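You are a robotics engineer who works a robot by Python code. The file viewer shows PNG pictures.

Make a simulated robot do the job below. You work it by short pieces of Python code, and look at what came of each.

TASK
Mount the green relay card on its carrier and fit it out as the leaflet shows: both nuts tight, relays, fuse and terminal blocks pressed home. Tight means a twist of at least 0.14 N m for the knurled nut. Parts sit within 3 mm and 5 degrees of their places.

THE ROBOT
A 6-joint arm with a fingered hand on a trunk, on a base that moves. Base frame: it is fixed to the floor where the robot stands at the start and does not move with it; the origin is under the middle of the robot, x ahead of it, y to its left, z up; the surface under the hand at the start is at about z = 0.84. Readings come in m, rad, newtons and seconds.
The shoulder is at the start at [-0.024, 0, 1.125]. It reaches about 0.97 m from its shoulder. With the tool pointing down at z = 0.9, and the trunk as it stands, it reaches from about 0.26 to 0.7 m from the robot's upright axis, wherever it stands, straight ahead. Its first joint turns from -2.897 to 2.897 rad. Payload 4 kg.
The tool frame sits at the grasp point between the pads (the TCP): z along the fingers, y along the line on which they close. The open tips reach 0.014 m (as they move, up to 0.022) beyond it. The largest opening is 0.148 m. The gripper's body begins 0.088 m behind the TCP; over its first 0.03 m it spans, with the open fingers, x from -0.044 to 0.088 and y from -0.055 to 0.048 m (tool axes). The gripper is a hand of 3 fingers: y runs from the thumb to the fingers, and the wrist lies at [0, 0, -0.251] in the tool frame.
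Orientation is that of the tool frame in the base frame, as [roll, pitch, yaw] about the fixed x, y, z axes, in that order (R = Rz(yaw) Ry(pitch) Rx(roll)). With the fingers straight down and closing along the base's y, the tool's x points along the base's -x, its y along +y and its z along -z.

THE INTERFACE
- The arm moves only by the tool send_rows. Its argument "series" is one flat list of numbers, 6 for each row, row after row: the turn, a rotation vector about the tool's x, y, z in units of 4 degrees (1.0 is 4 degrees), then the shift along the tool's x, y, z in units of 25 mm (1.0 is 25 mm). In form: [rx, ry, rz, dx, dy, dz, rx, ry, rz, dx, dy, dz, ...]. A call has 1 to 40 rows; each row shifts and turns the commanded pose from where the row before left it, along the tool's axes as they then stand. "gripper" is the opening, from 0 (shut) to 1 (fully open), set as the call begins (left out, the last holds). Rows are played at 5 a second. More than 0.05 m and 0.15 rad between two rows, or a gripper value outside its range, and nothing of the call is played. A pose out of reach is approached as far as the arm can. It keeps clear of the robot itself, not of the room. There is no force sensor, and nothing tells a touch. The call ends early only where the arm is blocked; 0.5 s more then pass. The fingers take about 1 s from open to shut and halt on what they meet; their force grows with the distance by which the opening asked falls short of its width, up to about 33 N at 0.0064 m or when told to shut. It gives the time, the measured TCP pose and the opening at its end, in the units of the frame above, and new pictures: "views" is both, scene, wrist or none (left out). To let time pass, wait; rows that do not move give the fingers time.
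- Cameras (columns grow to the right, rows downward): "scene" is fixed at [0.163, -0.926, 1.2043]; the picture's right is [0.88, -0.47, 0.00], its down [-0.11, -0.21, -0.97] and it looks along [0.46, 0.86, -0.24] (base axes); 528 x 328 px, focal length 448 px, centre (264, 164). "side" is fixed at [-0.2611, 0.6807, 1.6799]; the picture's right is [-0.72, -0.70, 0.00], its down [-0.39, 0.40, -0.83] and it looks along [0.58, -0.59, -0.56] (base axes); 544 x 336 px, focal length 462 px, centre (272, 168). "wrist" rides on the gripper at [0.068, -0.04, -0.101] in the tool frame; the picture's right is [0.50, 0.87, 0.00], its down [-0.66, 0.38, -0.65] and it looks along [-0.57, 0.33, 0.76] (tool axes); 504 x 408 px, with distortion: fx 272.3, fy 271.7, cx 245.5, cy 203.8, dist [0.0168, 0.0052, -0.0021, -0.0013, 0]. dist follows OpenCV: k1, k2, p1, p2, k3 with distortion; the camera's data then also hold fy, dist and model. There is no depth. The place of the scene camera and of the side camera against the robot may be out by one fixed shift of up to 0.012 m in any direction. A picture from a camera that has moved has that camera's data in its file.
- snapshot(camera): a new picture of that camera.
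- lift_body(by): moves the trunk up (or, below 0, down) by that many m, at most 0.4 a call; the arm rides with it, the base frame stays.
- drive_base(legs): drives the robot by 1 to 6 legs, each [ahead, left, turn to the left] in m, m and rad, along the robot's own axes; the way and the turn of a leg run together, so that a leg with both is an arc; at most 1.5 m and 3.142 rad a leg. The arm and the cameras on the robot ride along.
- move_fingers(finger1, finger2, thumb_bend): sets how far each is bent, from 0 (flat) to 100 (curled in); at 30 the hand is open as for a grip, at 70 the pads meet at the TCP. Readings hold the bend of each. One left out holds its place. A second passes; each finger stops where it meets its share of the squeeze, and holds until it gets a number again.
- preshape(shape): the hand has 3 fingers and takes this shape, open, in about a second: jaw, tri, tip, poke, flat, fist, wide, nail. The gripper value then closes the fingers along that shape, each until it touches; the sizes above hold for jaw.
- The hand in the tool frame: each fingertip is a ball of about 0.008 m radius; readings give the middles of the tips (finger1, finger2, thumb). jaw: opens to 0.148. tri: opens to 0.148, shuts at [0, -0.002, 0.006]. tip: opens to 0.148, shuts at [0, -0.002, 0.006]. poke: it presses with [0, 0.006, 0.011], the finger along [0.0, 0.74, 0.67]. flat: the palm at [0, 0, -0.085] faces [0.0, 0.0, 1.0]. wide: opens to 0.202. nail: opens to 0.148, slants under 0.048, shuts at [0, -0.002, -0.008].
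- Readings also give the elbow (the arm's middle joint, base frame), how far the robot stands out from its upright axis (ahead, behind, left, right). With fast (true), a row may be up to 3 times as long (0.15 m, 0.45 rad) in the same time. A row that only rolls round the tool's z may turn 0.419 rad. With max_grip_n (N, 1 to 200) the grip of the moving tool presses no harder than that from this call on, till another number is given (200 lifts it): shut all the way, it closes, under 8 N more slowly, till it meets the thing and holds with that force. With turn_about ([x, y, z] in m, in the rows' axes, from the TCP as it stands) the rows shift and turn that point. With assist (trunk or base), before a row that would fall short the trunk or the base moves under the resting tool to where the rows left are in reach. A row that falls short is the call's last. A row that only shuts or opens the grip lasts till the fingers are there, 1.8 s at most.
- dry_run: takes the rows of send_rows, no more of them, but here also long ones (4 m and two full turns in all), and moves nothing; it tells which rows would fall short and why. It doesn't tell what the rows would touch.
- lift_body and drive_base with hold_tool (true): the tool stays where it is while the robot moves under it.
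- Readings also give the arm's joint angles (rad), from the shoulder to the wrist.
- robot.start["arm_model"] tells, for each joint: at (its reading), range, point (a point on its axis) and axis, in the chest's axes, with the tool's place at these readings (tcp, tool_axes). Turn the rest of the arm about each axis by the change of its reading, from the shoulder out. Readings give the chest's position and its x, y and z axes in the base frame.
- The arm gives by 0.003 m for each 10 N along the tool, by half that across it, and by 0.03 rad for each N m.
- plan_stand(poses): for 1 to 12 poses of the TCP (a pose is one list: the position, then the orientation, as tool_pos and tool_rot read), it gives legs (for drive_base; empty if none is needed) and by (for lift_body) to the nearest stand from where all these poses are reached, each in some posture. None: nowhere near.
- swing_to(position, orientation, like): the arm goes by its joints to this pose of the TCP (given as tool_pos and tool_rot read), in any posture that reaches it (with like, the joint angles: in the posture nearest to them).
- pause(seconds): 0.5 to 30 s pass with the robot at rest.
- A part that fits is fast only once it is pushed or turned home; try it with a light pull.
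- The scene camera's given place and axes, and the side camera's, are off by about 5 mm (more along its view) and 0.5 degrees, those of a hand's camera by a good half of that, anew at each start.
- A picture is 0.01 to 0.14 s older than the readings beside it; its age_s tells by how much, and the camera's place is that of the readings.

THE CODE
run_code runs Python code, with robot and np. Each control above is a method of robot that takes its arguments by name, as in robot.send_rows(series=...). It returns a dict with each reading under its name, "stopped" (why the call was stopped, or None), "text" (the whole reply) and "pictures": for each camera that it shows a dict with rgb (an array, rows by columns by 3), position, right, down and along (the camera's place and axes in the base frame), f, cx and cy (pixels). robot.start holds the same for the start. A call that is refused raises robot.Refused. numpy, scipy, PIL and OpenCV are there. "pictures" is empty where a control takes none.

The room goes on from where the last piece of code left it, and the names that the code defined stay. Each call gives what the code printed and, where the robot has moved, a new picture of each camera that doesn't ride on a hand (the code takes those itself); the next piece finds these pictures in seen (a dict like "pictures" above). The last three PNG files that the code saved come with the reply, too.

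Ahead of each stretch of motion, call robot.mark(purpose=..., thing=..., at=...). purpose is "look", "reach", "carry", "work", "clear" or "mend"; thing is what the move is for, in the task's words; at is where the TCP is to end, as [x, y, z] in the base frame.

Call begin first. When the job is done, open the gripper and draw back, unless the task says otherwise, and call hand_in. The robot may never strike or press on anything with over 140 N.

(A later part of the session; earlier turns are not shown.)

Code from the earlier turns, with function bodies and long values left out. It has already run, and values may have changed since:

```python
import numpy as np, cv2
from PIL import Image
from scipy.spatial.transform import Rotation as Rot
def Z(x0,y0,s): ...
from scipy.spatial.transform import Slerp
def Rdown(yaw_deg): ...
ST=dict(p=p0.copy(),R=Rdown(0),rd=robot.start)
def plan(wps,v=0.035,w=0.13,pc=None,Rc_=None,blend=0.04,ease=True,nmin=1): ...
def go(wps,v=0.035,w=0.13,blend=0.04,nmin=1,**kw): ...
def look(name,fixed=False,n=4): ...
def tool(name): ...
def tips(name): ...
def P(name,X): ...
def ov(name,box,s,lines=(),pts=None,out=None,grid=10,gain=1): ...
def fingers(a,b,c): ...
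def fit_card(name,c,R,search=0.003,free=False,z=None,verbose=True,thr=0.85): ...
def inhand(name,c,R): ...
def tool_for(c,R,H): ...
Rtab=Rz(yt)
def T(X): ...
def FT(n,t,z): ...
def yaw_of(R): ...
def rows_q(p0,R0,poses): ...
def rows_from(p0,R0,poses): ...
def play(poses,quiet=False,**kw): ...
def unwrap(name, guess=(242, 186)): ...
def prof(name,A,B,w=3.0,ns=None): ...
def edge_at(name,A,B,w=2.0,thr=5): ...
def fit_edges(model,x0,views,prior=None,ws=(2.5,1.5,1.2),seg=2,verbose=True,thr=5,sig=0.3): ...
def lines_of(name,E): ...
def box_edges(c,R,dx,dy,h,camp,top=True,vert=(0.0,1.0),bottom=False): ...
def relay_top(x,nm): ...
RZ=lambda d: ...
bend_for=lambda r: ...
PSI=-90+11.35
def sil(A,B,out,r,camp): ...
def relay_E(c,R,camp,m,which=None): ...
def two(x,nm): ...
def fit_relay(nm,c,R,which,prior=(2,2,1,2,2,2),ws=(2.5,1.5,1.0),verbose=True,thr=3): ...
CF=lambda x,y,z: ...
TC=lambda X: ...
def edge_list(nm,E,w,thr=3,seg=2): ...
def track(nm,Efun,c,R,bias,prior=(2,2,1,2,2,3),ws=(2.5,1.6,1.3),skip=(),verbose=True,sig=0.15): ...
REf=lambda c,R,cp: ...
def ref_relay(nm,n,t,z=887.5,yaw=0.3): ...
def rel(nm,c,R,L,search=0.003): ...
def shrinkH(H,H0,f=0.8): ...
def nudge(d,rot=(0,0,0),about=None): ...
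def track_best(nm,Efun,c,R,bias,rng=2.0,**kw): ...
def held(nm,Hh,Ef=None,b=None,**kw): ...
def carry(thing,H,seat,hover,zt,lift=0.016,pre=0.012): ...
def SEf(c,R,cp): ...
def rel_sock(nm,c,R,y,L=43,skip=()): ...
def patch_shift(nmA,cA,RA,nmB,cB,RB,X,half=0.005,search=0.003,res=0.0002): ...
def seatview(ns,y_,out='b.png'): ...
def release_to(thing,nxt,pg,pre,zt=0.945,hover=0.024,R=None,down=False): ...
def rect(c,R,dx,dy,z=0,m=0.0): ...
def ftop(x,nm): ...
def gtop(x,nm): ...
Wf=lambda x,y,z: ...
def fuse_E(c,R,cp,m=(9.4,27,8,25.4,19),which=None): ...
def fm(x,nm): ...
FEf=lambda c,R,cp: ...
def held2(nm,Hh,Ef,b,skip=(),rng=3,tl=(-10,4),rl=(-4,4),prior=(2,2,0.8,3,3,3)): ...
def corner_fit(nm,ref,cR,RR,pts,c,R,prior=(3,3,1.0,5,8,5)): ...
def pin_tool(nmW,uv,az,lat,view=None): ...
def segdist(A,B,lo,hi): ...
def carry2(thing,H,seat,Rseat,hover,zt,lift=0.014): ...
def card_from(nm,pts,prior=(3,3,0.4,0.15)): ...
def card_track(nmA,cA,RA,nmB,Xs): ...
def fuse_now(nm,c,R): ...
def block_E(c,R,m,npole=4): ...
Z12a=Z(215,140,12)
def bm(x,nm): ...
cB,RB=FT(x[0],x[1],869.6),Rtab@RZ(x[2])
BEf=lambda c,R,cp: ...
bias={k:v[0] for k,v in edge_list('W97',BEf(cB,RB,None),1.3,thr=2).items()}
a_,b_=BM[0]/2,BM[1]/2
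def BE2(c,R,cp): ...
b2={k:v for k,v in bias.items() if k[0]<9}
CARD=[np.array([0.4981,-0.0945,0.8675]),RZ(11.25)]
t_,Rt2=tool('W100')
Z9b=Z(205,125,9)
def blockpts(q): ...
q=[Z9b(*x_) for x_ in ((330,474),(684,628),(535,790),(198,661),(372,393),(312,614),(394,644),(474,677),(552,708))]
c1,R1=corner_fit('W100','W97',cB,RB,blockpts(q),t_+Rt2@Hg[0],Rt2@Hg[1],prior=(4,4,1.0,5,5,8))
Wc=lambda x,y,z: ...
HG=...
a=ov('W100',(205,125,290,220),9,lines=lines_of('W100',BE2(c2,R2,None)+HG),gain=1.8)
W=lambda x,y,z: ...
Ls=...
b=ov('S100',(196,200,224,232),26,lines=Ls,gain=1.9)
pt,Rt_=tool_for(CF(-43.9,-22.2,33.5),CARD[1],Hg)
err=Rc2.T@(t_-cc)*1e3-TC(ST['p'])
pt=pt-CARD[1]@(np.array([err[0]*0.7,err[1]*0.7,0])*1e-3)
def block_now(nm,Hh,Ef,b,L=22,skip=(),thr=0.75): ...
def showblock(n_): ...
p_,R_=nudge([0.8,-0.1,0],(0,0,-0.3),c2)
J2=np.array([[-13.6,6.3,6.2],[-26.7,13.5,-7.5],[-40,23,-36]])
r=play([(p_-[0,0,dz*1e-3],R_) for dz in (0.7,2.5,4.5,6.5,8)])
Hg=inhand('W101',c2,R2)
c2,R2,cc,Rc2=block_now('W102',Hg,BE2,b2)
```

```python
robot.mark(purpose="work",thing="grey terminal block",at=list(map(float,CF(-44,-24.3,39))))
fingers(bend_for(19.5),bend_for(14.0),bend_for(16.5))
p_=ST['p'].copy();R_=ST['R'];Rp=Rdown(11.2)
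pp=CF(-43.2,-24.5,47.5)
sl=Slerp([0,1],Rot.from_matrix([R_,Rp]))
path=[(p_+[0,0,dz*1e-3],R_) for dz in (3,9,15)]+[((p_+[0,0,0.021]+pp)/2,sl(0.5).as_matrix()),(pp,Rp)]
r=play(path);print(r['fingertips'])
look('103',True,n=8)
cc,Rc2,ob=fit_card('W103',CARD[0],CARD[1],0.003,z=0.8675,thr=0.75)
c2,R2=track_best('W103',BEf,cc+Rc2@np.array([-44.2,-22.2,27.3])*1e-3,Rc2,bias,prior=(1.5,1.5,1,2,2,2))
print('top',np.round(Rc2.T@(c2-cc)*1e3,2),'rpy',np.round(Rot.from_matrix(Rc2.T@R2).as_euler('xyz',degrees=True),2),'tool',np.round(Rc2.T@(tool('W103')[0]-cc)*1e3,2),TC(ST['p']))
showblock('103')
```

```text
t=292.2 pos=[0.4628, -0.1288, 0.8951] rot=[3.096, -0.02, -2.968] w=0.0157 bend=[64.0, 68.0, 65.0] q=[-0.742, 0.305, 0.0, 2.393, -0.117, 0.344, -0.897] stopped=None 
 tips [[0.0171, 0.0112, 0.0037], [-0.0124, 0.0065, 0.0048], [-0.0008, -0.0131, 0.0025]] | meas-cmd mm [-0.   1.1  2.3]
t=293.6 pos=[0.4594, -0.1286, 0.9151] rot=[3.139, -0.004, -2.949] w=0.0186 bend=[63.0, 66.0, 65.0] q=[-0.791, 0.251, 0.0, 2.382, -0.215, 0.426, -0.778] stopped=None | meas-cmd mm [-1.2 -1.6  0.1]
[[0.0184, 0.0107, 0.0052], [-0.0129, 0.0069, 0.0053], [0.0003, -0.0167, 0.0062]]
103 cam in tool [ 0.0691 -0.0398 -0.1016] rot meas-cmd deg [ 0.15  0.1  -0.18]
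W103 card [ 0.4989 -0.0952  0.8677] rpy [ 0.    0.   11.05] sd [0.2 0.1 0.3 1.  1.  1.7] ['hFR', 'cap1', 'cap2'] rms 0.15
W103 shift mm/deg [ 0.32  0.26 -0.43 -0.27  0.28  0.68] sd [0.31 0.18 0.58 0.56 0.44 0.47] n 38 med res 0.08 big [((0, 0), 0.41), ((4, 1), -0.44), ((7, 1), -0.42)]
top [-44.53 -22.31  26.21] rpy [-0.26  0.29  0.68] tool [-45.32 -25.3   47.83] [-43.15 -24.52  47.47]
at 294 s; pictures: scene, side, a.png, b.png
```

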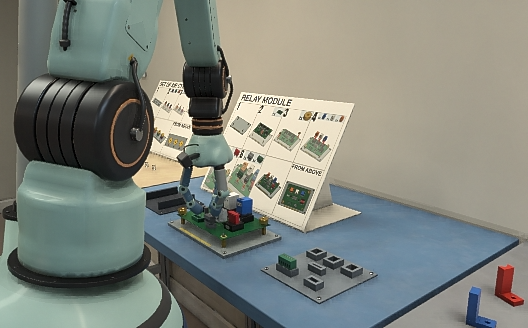

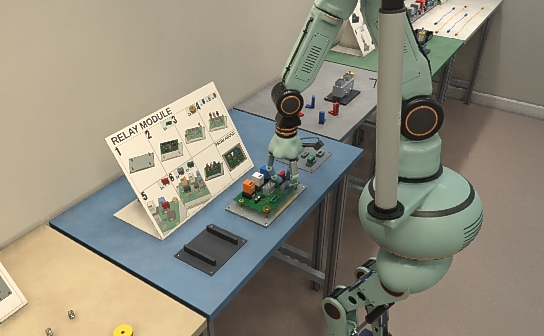

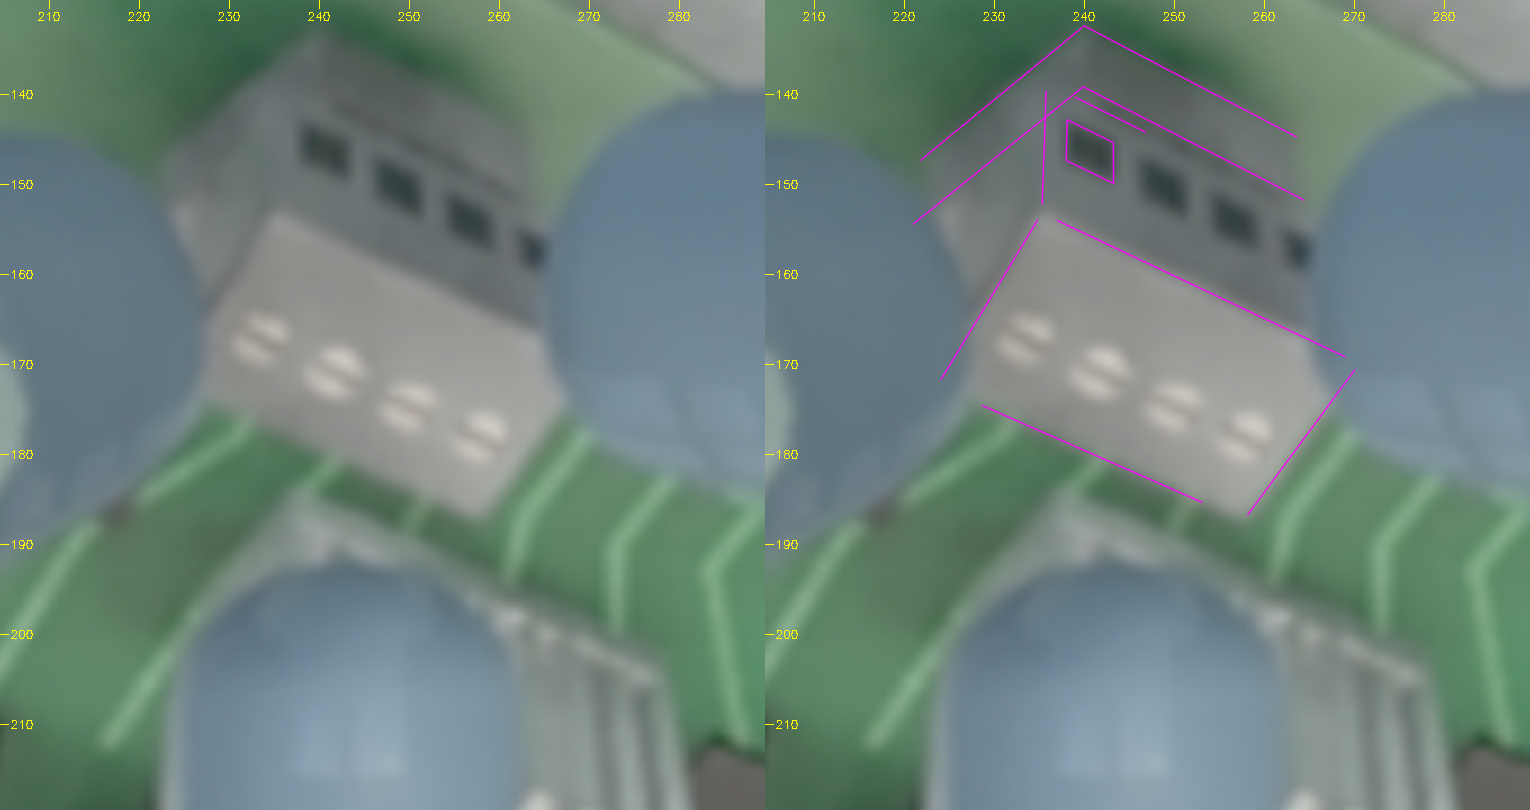

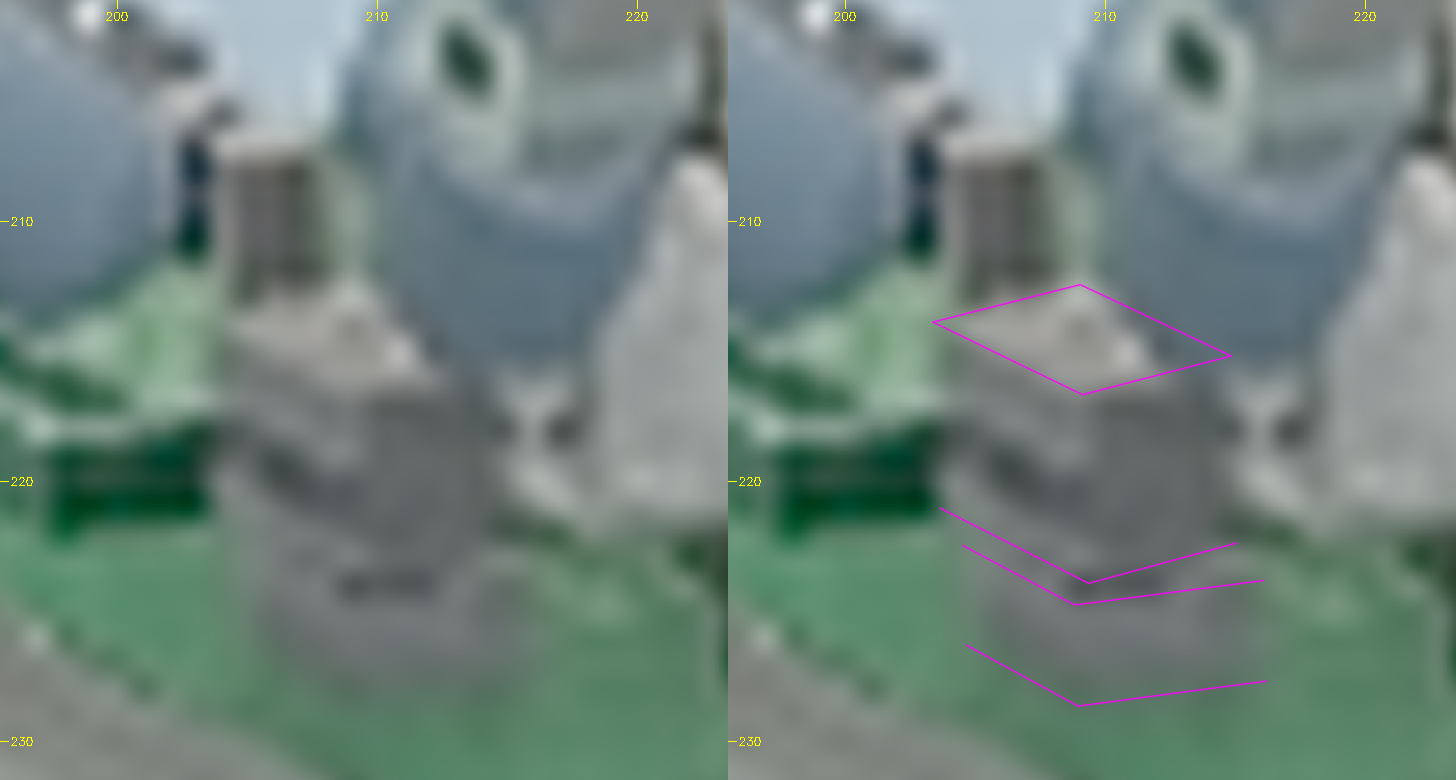

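```python
path=[nudge([0.6,0.4,0]),nudge([1.0,0.7,0]),nudge([1.0,0.7,-1])]+[nudge([1.0,0.7,-dz]) for dz in (3.5,6,8.5,11,13)]
r=play(path,gripper=0.0,max_grip_n=10);print(r['fingertips'])
look('104',True,n=8)
cc,Rc2,ob=fit_card('W104',CARD[0],CARD[1],0.003,z=0.8675,thr=0.75)
print('tool',np.round(Rc2.T@(tool('W104')[0]-cc)*1e3,2),TC(ST['p']),'tips',np.round((tips('W104')-cc)@Rc2*1e3,1).tolist())
c2,R2=cc+Rc2@np.array([-44.2,-22.2,23.6])*1e-3,Rc2
showblock('104')
```

```text
t=295.5 pos=[0.462, -0.1256, 0.9107] rot=[3.14, 0.001, -2.948] w=0.0001 bend=[70.0, 71.0, 70.0] q=[-0.791, 0.274, 0.0, 2.375, -0.227, 0.408, -0.768] stopped=None | meas-cmd mm [0.6 0.5 8.7]
[[0.0069, 0.004, 0.0071], [-0.0054, 0.0033, 0.0059], [-0.0003, -0.0056, 0.0059]]
104 cam in tool [ 0.0692 -0.0402 -0.0998] rot meas-cmd deg [ 0.24 -0.03 -0.22]
W104 card [ 0.4986 -0.0948  0.8676] rpy [ 0.    0.   11.14] sd [0.2 0.1 0.2 1.  1.  1.8] ['hFR', 'cap1'] rms 0.01
tool [-42.67 -23.76  42.44] [-42.16 -23.81  34.47] tips [[-49.6, -19.7, 35.4], [-37.3, -20.4, 36.6], [-42.4, -29.3, 36.5]]
at 296 s; pictures: scene, side, a.png, b.png
```

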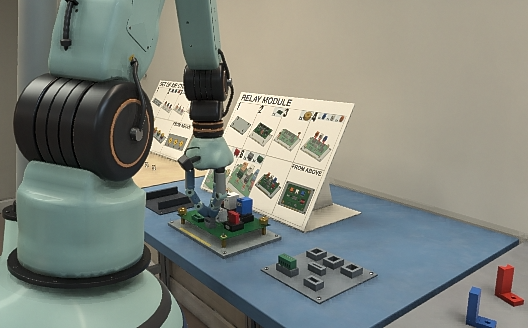

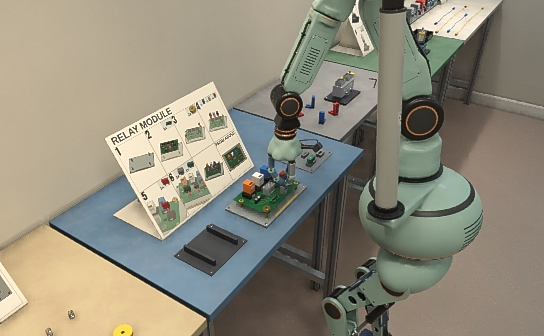

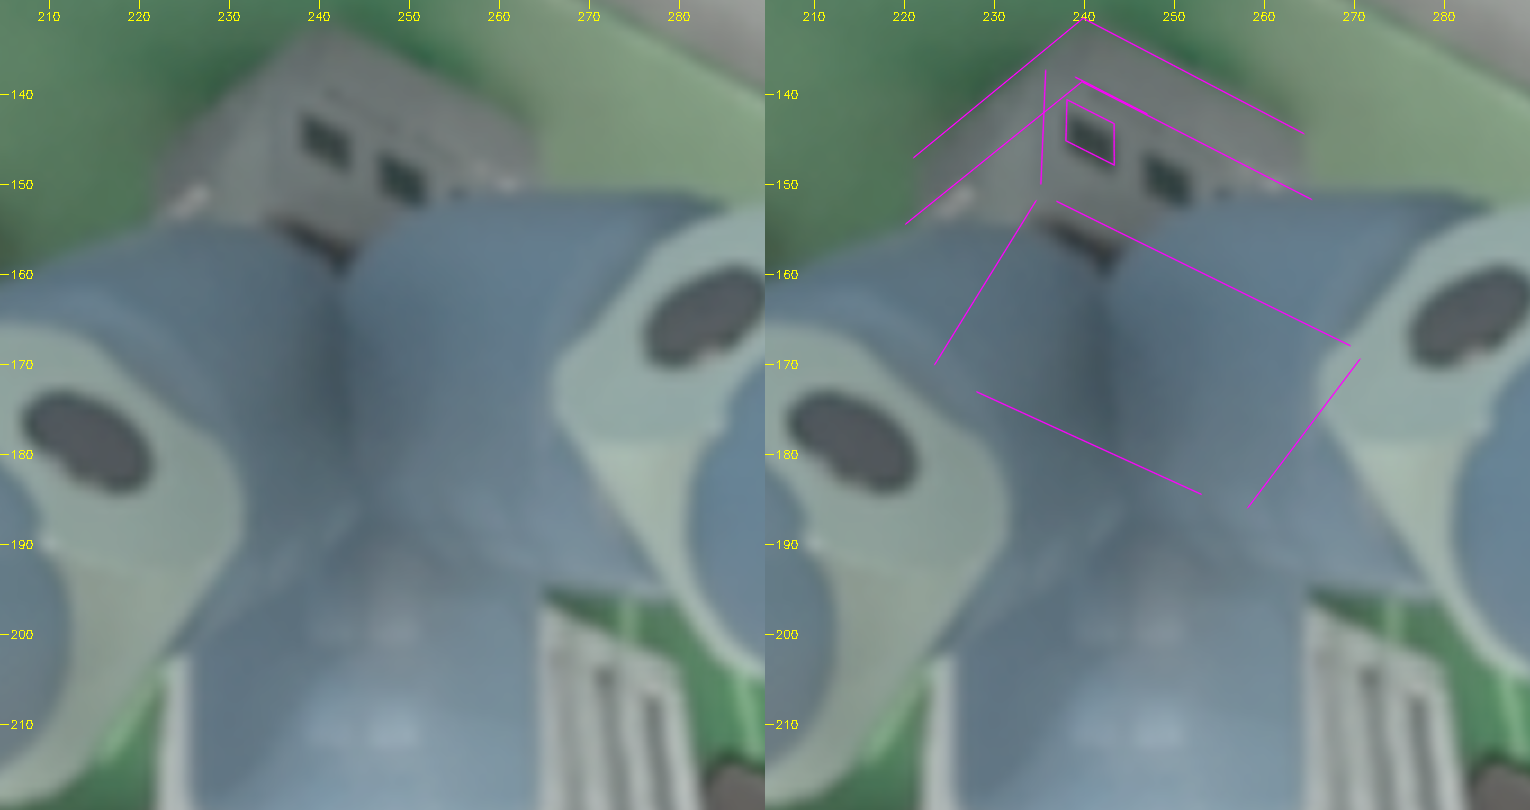

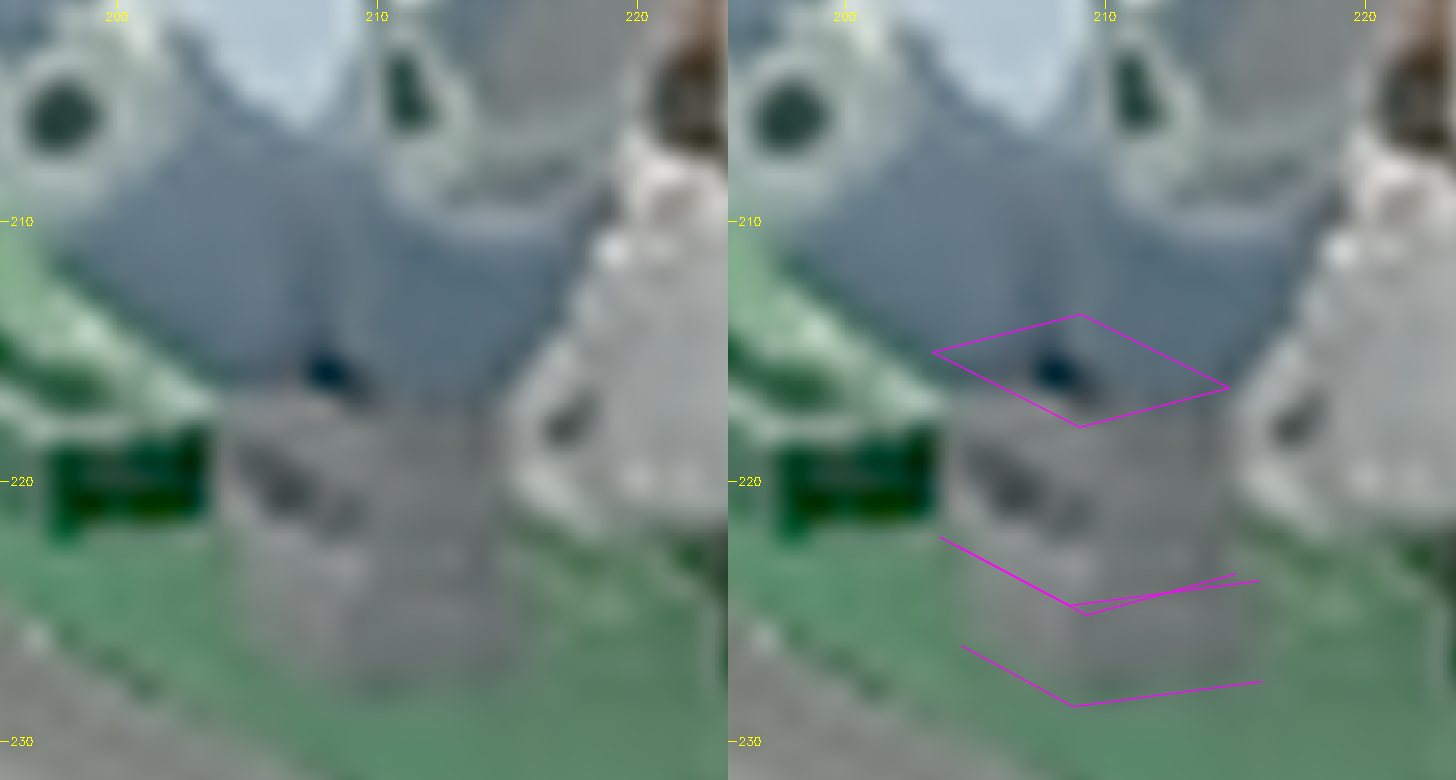

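```python
r=play([nudge([-0.6,-0.2,-2]),nudge([-1.2,-0.4,-4]),nudge([-1.2,-0.4,-5.5])]);print(r['fingertips'])
look('105',True,n=10)
cc,Rc2,ob=fit_card('W105',CARD[0],CARD[1],0.003,z=0.8675,thr=0.75)
print('tool',np.round(Rc2.T@(tool('W105')[0]-cc)*1e3,2),TC(ST['p']),'tips',np.round((tips('W105')-cc)@Rc2*1e3,1).tolist())
Image.fromarray(np.hstack([ov('W'+n_,(218,125,268,165),11,gain=1.8) for n_ in('103','104','105')])).save('a.png')
Image.fromarray(np.hstack([ov('S'+n_,(198,208,220,232),26,gain=2.0) for n_ in('103','104','105')])).save('b.png')
Image.fromarray(np.hstack([ov('D'+n_,(272,172,294,196),26,gain=1.8) for n_ in('103','104','105')])).save('c.png')
```

```text
t=296.3 pos=[0.462, -0.1261, 0.9105] rot=[3.137, 0.005, -2.95] w=0.0001 bend=[70.0, 71.0, 70.0] q=[-0.791, 0.272, 0.0, 2.379, -0.234, 0.401, -0.761] stopped=None | meas-cmd mm [ 1.7  0.6 14. ]
[[0.0069, 0.004, 0.0071], [-0.005, 0.0052, 0.0064], [-0.0002, -0.0052, 0.0058]]
105 cam in tool [ 0.0687 -0.0412 -0.1004] rot meas-cmd deg [ 0.43 -0.33 -0.26]
W105 card [ 0.4988 -0.0951  0.8679] rpy [ 0.   0.  11.1] sd [0.2 0.1 0.3 1.  1.  1.8] ['hFR', 'cap1'] rms 0.03
tool [-42.77 -24.26  42.23] [-43.36 -24.21  28.97] tips [[-49.6, -20.2, 35.1], [-37.7, -19.0, 35.9], [-42.5, -29.4, 36.4]]
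at 296 s; pictures: scene, side, a.png, b.png, c.png
```

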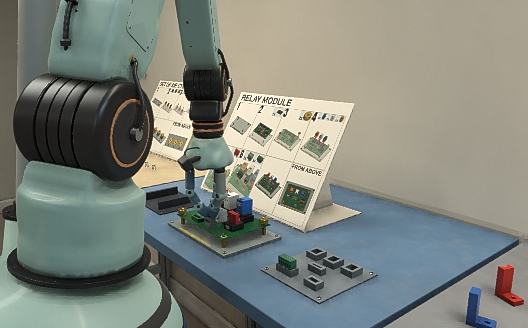

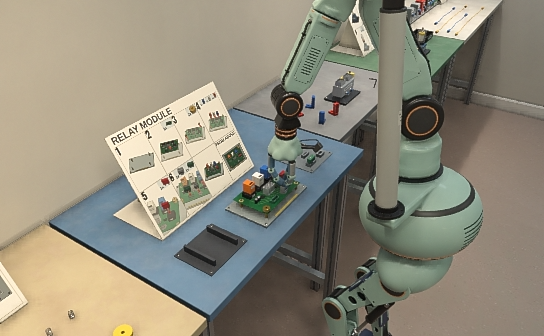

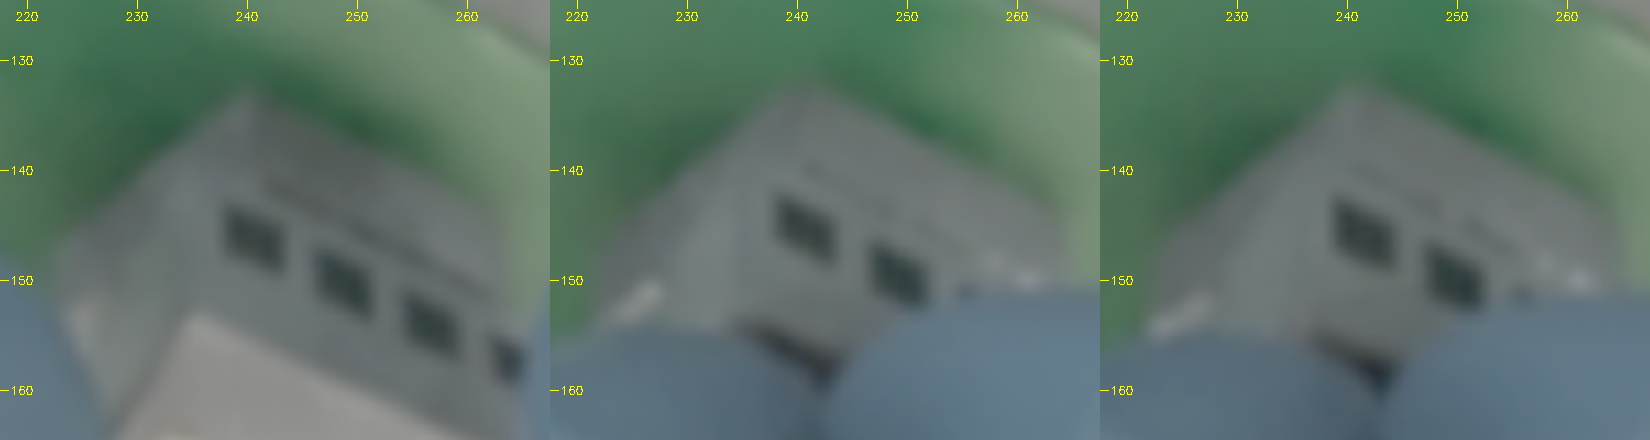

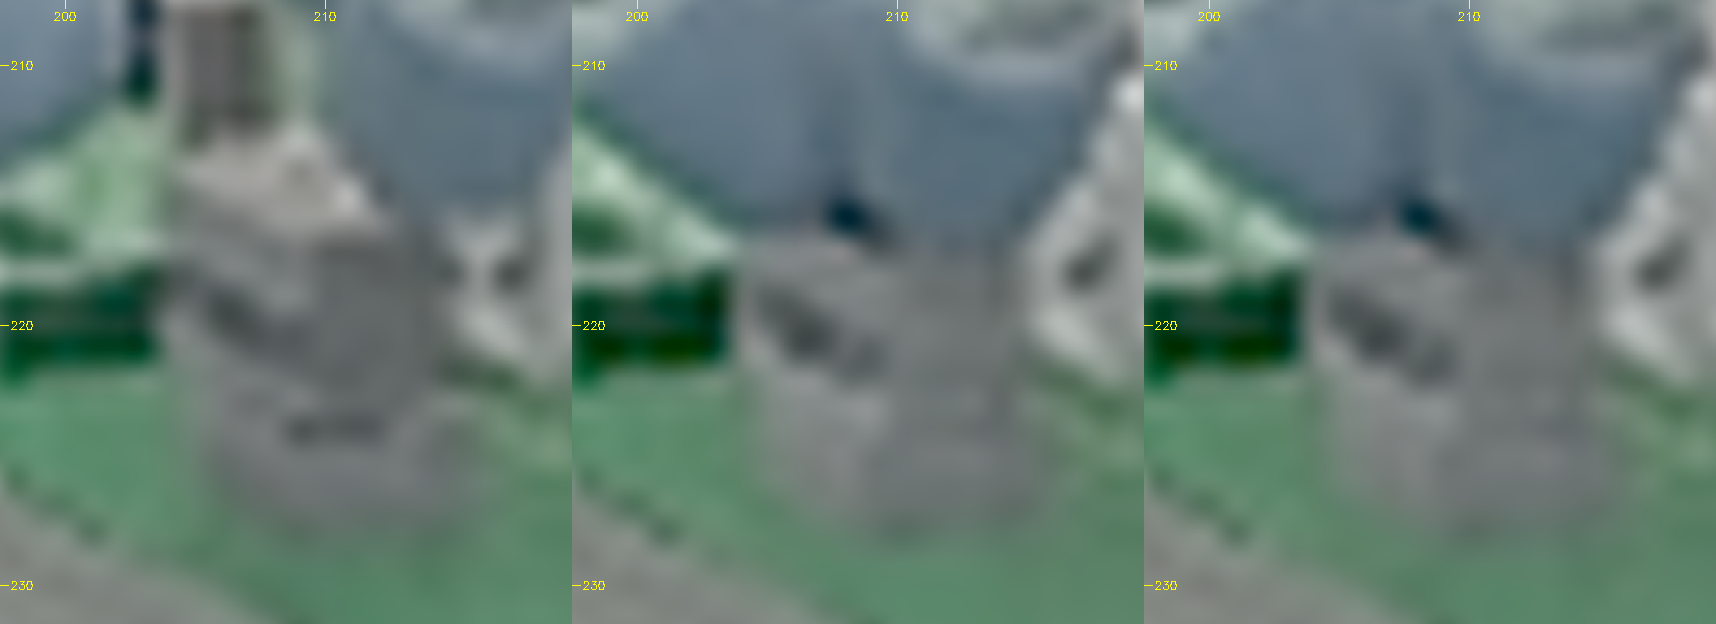

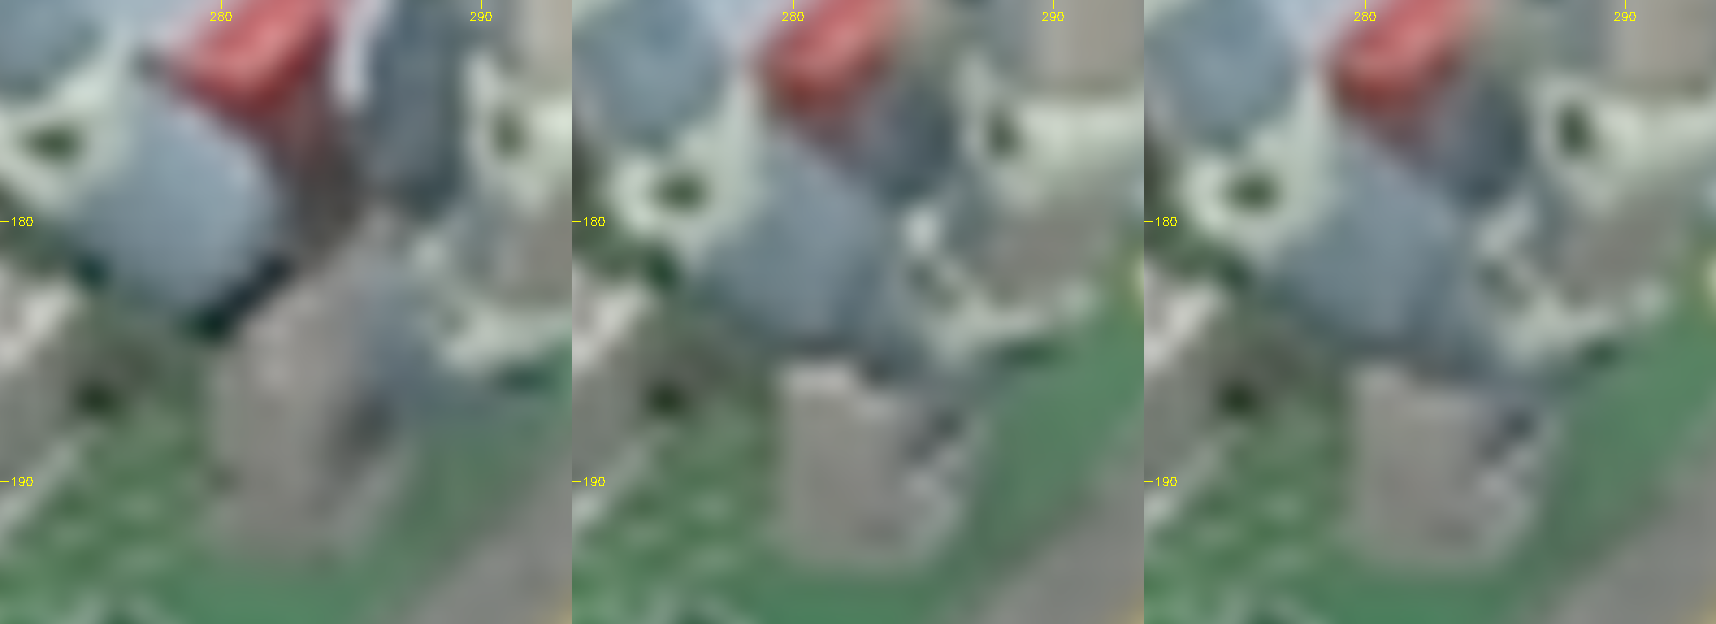

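```python
robot.mark(purpose="clear",thing="grey terminal block",at=list(map(float,CF(-43,-24,66))))
r=play([nudge([0.5,0.2,dz]) for dz in (6,13,22,32,37)])
look('106',True,n=10)
def block_free(nm,z0,Ef=None,b=None,y0=-22.2,prior=(1,1,1.5,1,1,2)):
    cc,Rc2,ob=fit_card(nm,CARD[0],CARD[1],0.003,z=0.8675,thr=0.75)
    c2,R2=track_best(nm,Ef or BEf,cc+Rc2@np.array([-44.0,y0,z0])*1e-3,Rc2,b or bias,prior=prior,rng=1.0)
    print('top',np.round(Rc2.T@(c2-cc)*1e3,2),'rpy',np.round(Rot.from_matrix(Rc2.T@R2).as_euler('xyz',degrees=True),2))
    return c2,R2,cc,Rc2
c2,R2,cc,Rc2=block_free('W106',24.5)
Wc=lambda x,y,z:cc+Rc2@(np.array([x,y,z])*1e-3)
HG=[(Wc(-50.9,-30.4,0),Wc(-50.9,-14,0)),(Wc(-50.9,-30.4,0),Wc(-36.8,-35.3,0)),(Wc(-50.9,-30.4,8.3),Wc(-50.9,-14,8.3)),(Wc(-50.9,-30.4,8.3),Wc(-36.8,-35.3,8.3))]
Image.fromarray(np.hstack([ov('W106',(215,105,280,170),13,gain=1.5),ov('W106',(215,105,280,170),13,gain=1.5,lines=lines_of('W106',BEf(c2,R2,None)+HG))])).save('a.png')
ims=[ov('S106',(198,208,220,232),26,gain=2.0)]
for z_ in (23.6,25.1):
    E=BEf(CF(-43.9,-22.2,z_),CARD[1],None);ims.append(ov('S106',(198,208,220,232),26,gain=2.0,lines=lines_of('S106',E[:5]+[(E[5][0],E[17][1]),(E[6][0],E[18][1])])))
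Image.fromarray(np.hstack(ims)).save('b.png')
E=BEf(FT(449.7,-483.55,869.6),Rtab,None)
Image.fromarray(np.hstack([ov('S86',(300,262,326,290),26,gain=1.6,lines=lines_of('S86',E[:5]+[(E[5][0],E[17][1]),(E[6][0],E[18][1])])),ov('S96',(198,208,224,236),26,gain=1.8,lines=lines_of('S96',[(CF(*p),CF(*q)) for p,q in (((-50.9,-30.4,0),(-50.9,-14,0)),((-50.9,-30.4,0),(-36.8,-35.3,0)),((-50.9,-30.4,8.3),(-50.9,-14,8.3)),((-50.9,-30.4,8.3),(-36.8,-35.3,8.3)),((-36.8,-9.2,8.3),(-36.8,-35.3,8.3)),((-36.8,-9.2,8.3),(-50.9,-14,8.3)))]))])).save('c.png')
```

```text
t=297.7 pos=[0.4607, -0.1268, 0.9339] rot=[3.137, -0.003, -2.951] w=0.0001 bend=[70.0, 70.0, 70.0] q=[-0.796, 0.204, 0.0, 2.37, -0.19, 0.485, -0.803] stopped=None | meas-cmd mm [-0.1 -0.4  0.4]
106 cam in tool [ 0.0675 -0.0404 -0.1012] rot meas-cmd deg [ 0.14  0.2  -0.13]
W106 card [ 0.4994 -0.0938  0.8678] rpy [ 0.    0.   11.02] sd [0.1 0.1 0.4 1.  1.  2.1] ['hFR', 'cap1', 'cap2'] rms 0.27
W106 shift mm/deg [ 0.07  0.07  0.35  1.77 -0.32  1.05] sd [0.51 0.29 1.16 0.89 0.51 0.52] n 38 med res 0.13 big [((0, 1), 0.88), ((1, 0), -0.53)]
top [-44.26 -22.31  24.53] rpy [ 1.77 -0.34  1.05]
at 298 s; pictures: scene, side, a.png, b.png, c.png
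```

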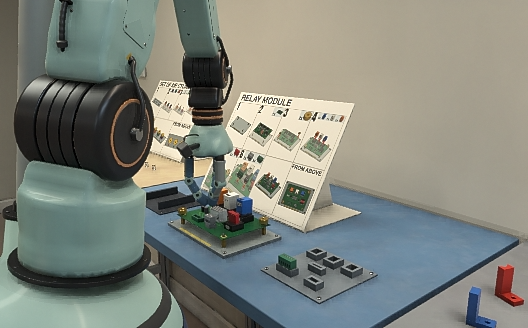

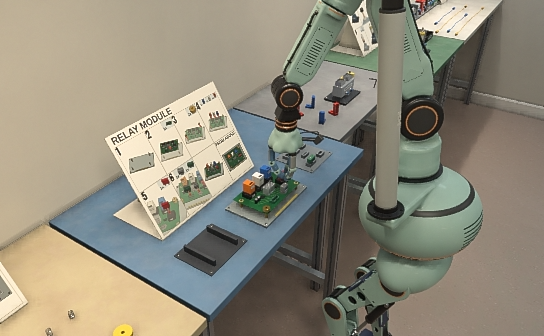

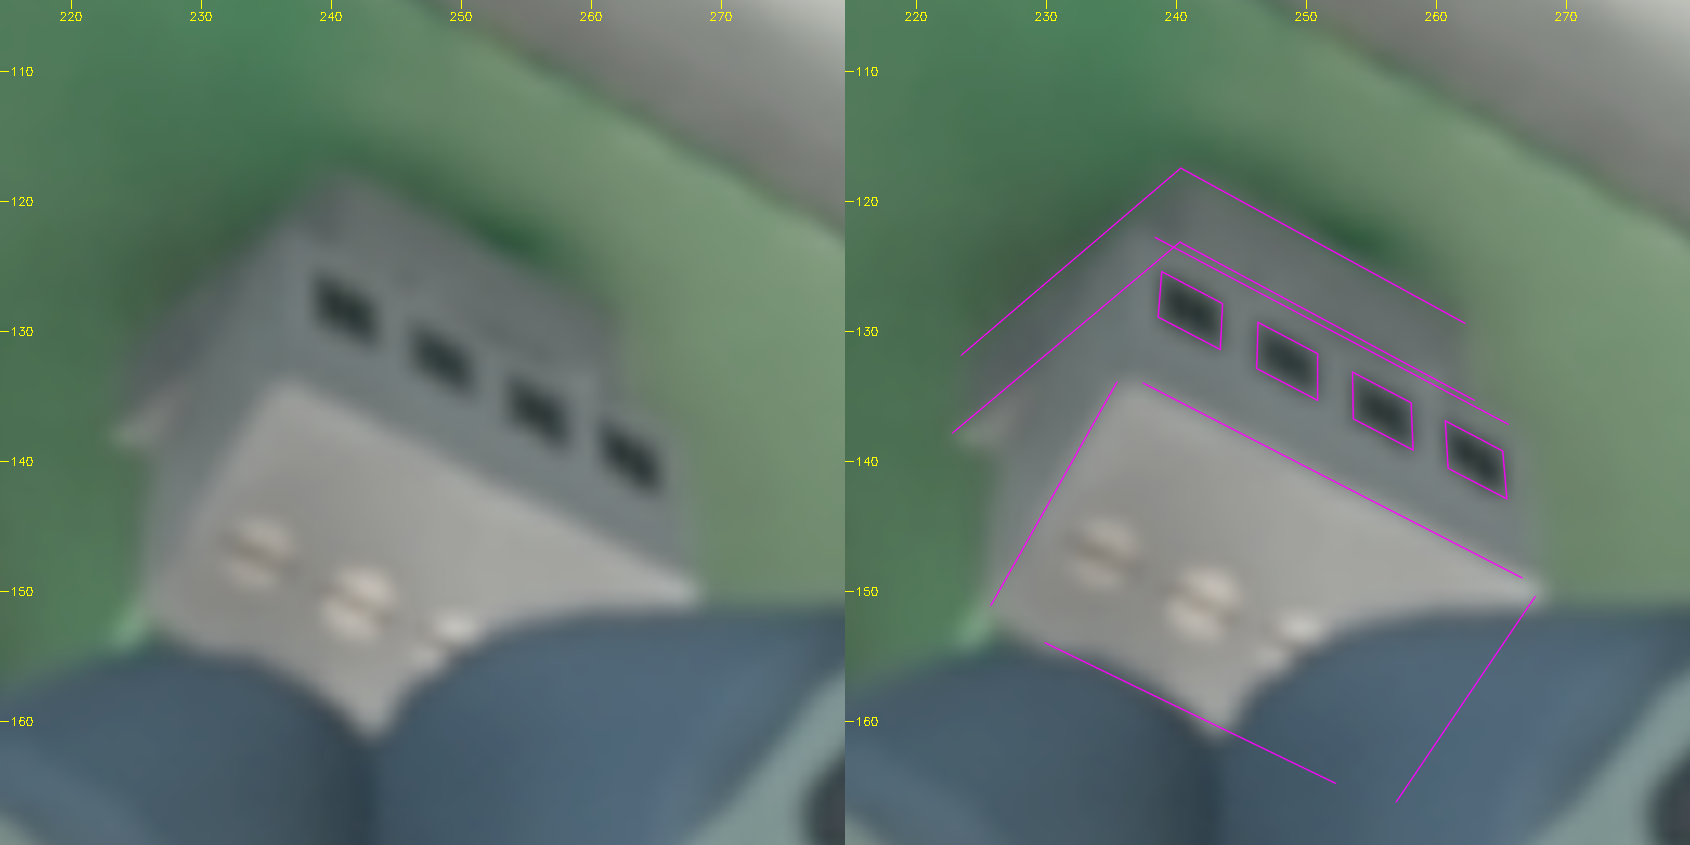

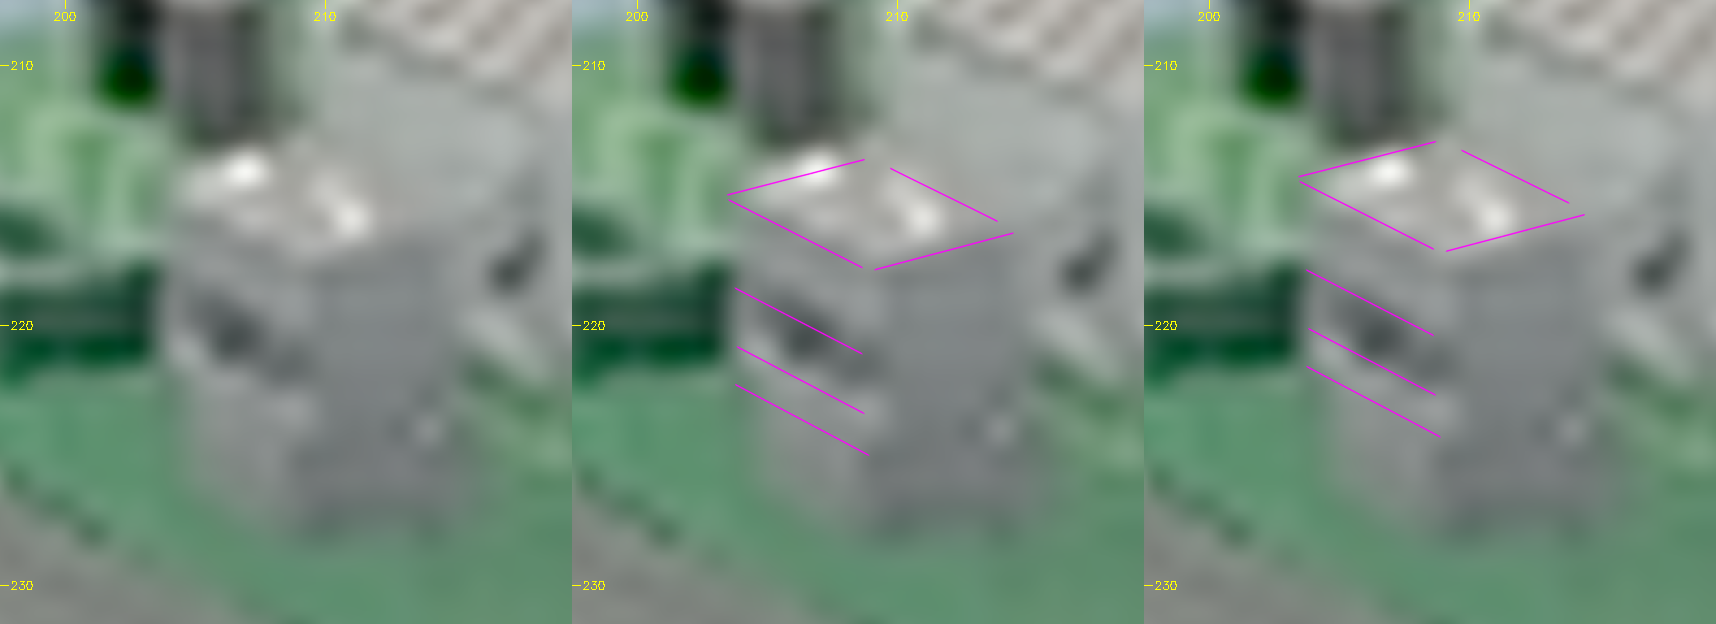

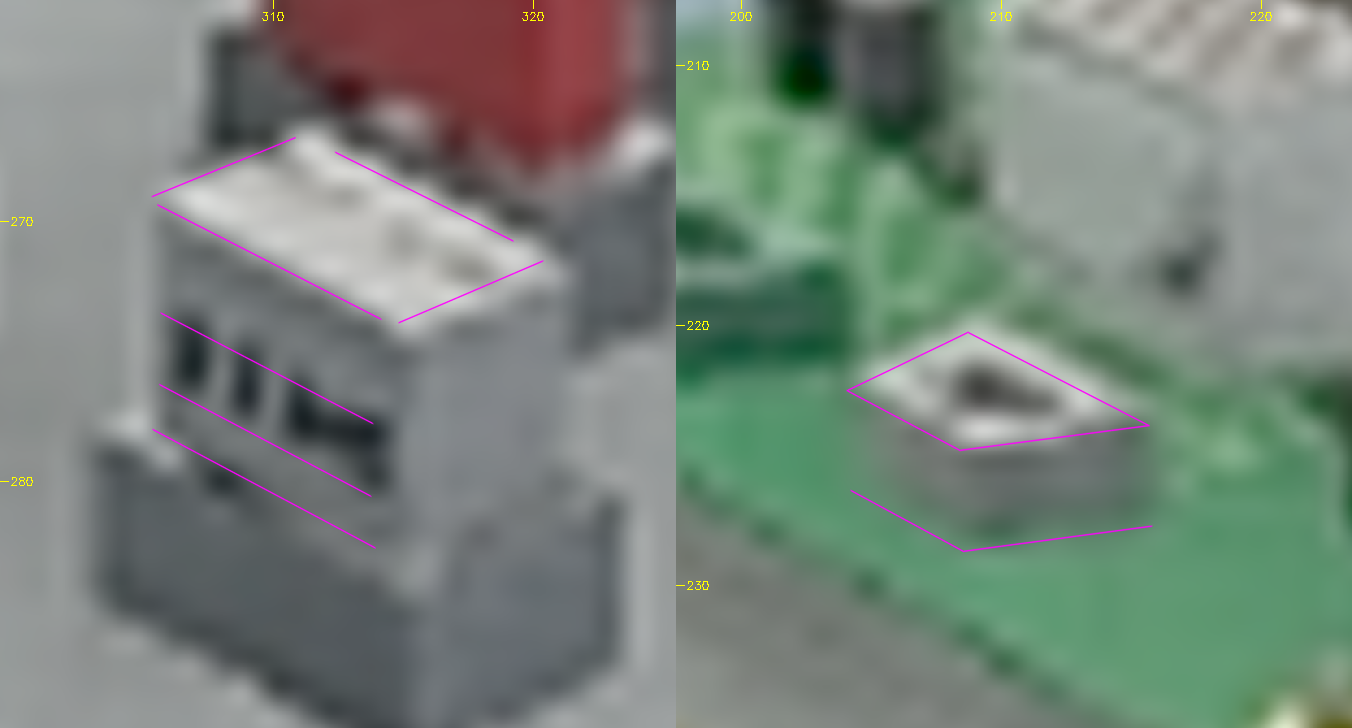

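```python
pg=FT(449.7-3.3,-420.1,870.6)
robot.mark(purpose="reach",thing="green terminal block",at=list(map(float,pg)))
p_=ST['p'].copy();d=pg-p_;d[2]=0;d/=np.linalg.norm(d)
path=plan([(np.r_[p_[:2],0.942]+d*0.03,Rdown(0)),(np.r_[pg[:2],0.925]-d*0.012,Rdown(PSI)),(pg+[0,0,0.022],Rdown(PSI))],v=0.04,w=0.14,blend=0.015)
print([(tuple(map(float,TC(q[0]))),round(yaw_of(q[1]))) for q in path])
r=play(path,gripper=0.27)
fingers(None,None,bend_for(12.5))
look('107',True,n=6)
GM=(13.54,31.6,15.3,7.15,12.02,3.2)
def GE(c,R,cp,m=None):
    dx,dy,h,h0,h1,hw=m or GM;W=lambda x,y,z:c+R@(np.array([x,y,z])*1e-3);a,b=dx/2,dy/2
    return [(W(a,b-2,0),W(a,-b+2,0)),(W(a-.5,-b,0),W(-a+.5,-b,0)),(W(-a+.5,b,0),W(a-.5,b,0)),(W(-a,-b+1,0),W(-a,b-1,0)),
            (W(-a+.5,b,-h),W(a-.5,b,-h)),(W(-a,b-.5,-h),W(-a,b-9,-h)),(W(a,b,-h+.5),W(a,b,-1)),(W(-a,b,-h+.5),W(-a,b,-1))]
x,ob,res=fit_edges(lambda x,nm:GE(FT(x[0],x[1],869.6),Rtab@RZ(x[2]),None,(x[3],x[4],15.3,0,0,0)),[449.7,-420.1,0.3,13.5,31.7],['W107'],prior=[2,2,1,0.5,0.5],ws=(2.5,1.5,1.2),thr=2)
print(T(tool('W107')[0]),T(ST['p']))
ov('W107',(180,100,320,230),7,lines=lines_of('W107',GE(FT(x[0],x[1],869.6),Rtab@RZ(x[2]),None,(x[3],x[4],15.3,0,0,0))),out='a.png',gain=1.3)
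xG=x
```

```text
[((-42.18, -30.86, 67.92), 9), ((-40.77, -45.5, 72.1), 3), ((-39.11, -62.59, 73.6), -4), ((-37.64, -77.85, 72.01), -12), ((-36.16, -93.1, 70.43), -19), ((-34.68, -108.36, 68.84), -26), ((-33.21, -123.62, 67.26), -34), ((-31.73, -138.87, 65.67), -41), ((-30.25, -154.13, 64.09), -48), ((-28.78, -169.38, 62.5), -56), ((-27.3, -184.64, 60.92), -63), ((-25.82, -199.89, 59.33), -70), ((-24.36, -215.02, 56.08), -78), ((-23.39, -225.04, 37.1), -79), ((-22.96, -229.46, 25.1), -79)]
t=301.2 pos=[0.5212, -0.3251, 0.8932] rot=[-3.139, 0.0, 1.771] w=0.0389 bend=[59.0, 59.0, 59.0] q=[-0.131, 0.232, 0.0, 2.492, -0.058, 0.29, -0.016] stopped=None | meas-cmd mm [ 0.8 -1.1  0.6]
t=302.1 pos=[0.521, -0.3253, 0.8935] rot=[-3.141, 0.0, 1.771] w=0.0219 bend=[59.0, 59.0, 67.0] q=[-0.133, 0.23, 0.0, 2.494, -0.059, 0.29, -0.012] stopped=None 
 tips [[0.0238, 0.0144, 0.0062], [-0.0236, 0.0143, 0.0057], [0.0, -0.0147, 0.0062]] | meas-cmd mm [ 0.6 -1.3  0.9]
107 cam in tool [ 0.068  -0.0403 -0.1022] rot meas-cmd deg [-0.1  -0.04  0.01]
x [ 449.81 -419.76    0.2    13.41   31.94] sd [0.08 0.09 0.49 0.15 0.17] n 14 rms 0.15
[ 446.  -420.7  893.8] [ 446.4 -420.1  892.6]
at 302 s; pictures: scene, side, a.png
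```

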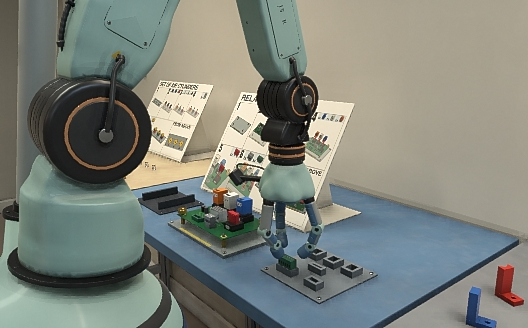

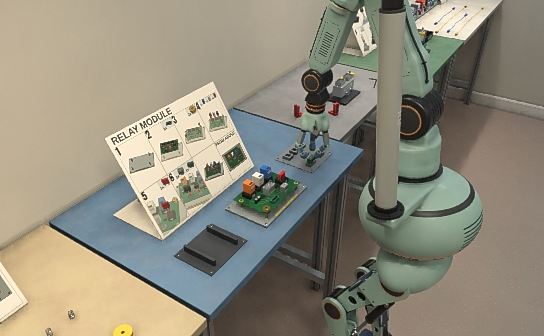

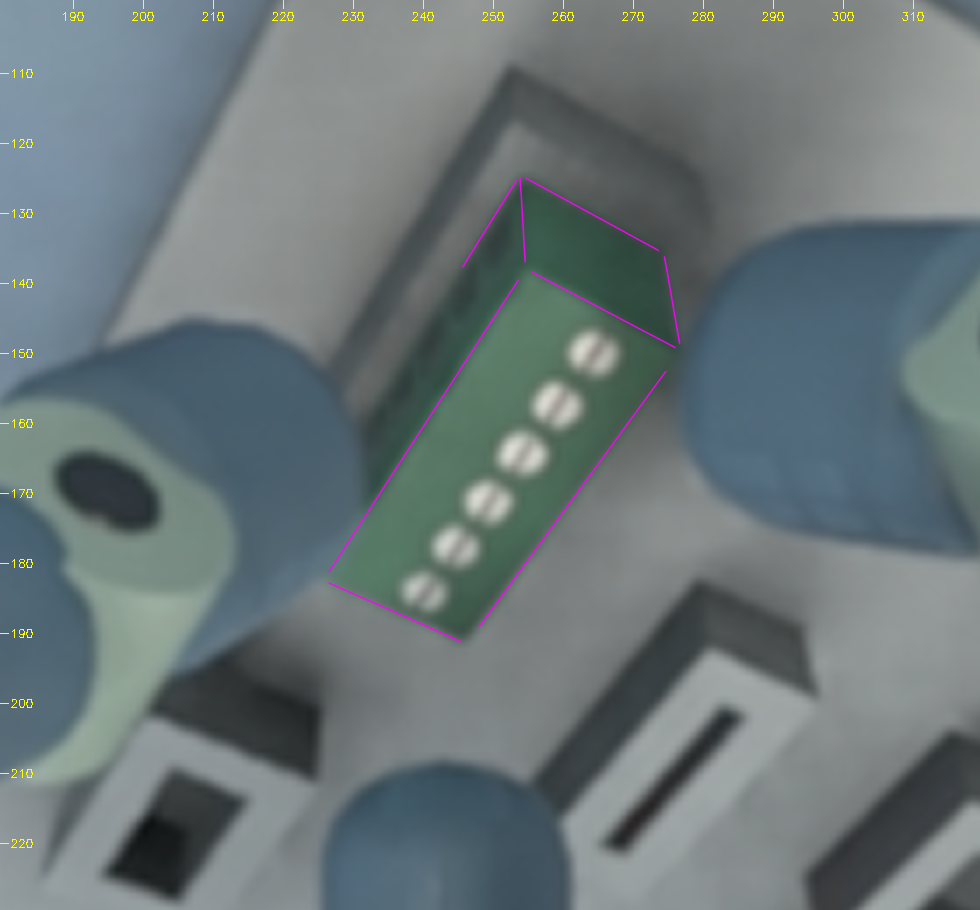

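```python
go([(FT(446.6,-419.4,870.2),None)],v=0.012)
look('108',True,n=6)
GM=(13.45,31.95,15.3,7.15,12.02,3.2)
x,ob,res=fit_edges(lambda x,nm:GE(FT(x[0],x[1],869.6),Rtab@RZ(x[2]),None),[449.8,-419.8,0.3],['W108'],prior=[2,2,0.5],ws=(2.5,1.5,1.2),thr=2)
cG,RG=FT(x[0],x[1],869.6),Rtab@RZ(x[2])
t_,Rt2=tool('W108');print('hand rel. block',np.round(RG.T@(t_-cG)*1e3,2),'tips',np.round((tips('W108')-cG)@RG*1e3,1).tolist())
H0=inhand('W108',cG,RG);gb={k:v[0] for k,v in edge_list('W108',GE(cG,RG,None),1.3,thr=2).items()};print({k:round(v,2) for k,v in gb.items()})
Image.fromarray(np.hstack([ov('W108',(205,125,295,225),9,gain=1.3),ov('W108',(205,125,295,225),9,lines=lines_of('W108',GE(cG,RG,None)),gain=1.3)])).save('a.png')
```

```text
t=303.2 pos=[0.5203, -0.3233, 0.8702] rot=[-3.141, 0.0, 1.771] w=0.0216 bend=[59.0, 59.0, 67.0] q=[-0.134, 0.305, 0.0, 2.494, -0.082, 0.213, 0.014] stopped=None | meas-cmd mm [-0.1  0.   0. ]
108 cam in tool [ 0.0672 -0.0407 -0.1014] rot meas-cmd deg [-0.11  0.04  0.12]
x [ 449.68 -419.54   -0.02] sd [0.08 0.07 0.41] n 14 rms 0.15
hand rel. block [-3.49  0.12  0.93] tips [[10.9, 23.9, -5.3], [10.9, -23.5, -4.8], [-18.2, 0.1, -5.3]]
{(0, 0): -0.45, (0, 1): 0.17, (1, 0): 0.15, (1, 1): 0.0, (2, 0): -0.08, (2, 1): -0.08, (3, 0): -0.09, (3, 1): -0.03, (4, 0): 0.03, (4, 1): 0.08, (5, 0): -0.08, (5, 1): -0.13, (6, 0): 0.05, (6, 1): 0.18}
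at 303 s; pictures: scene, side, a.png
```

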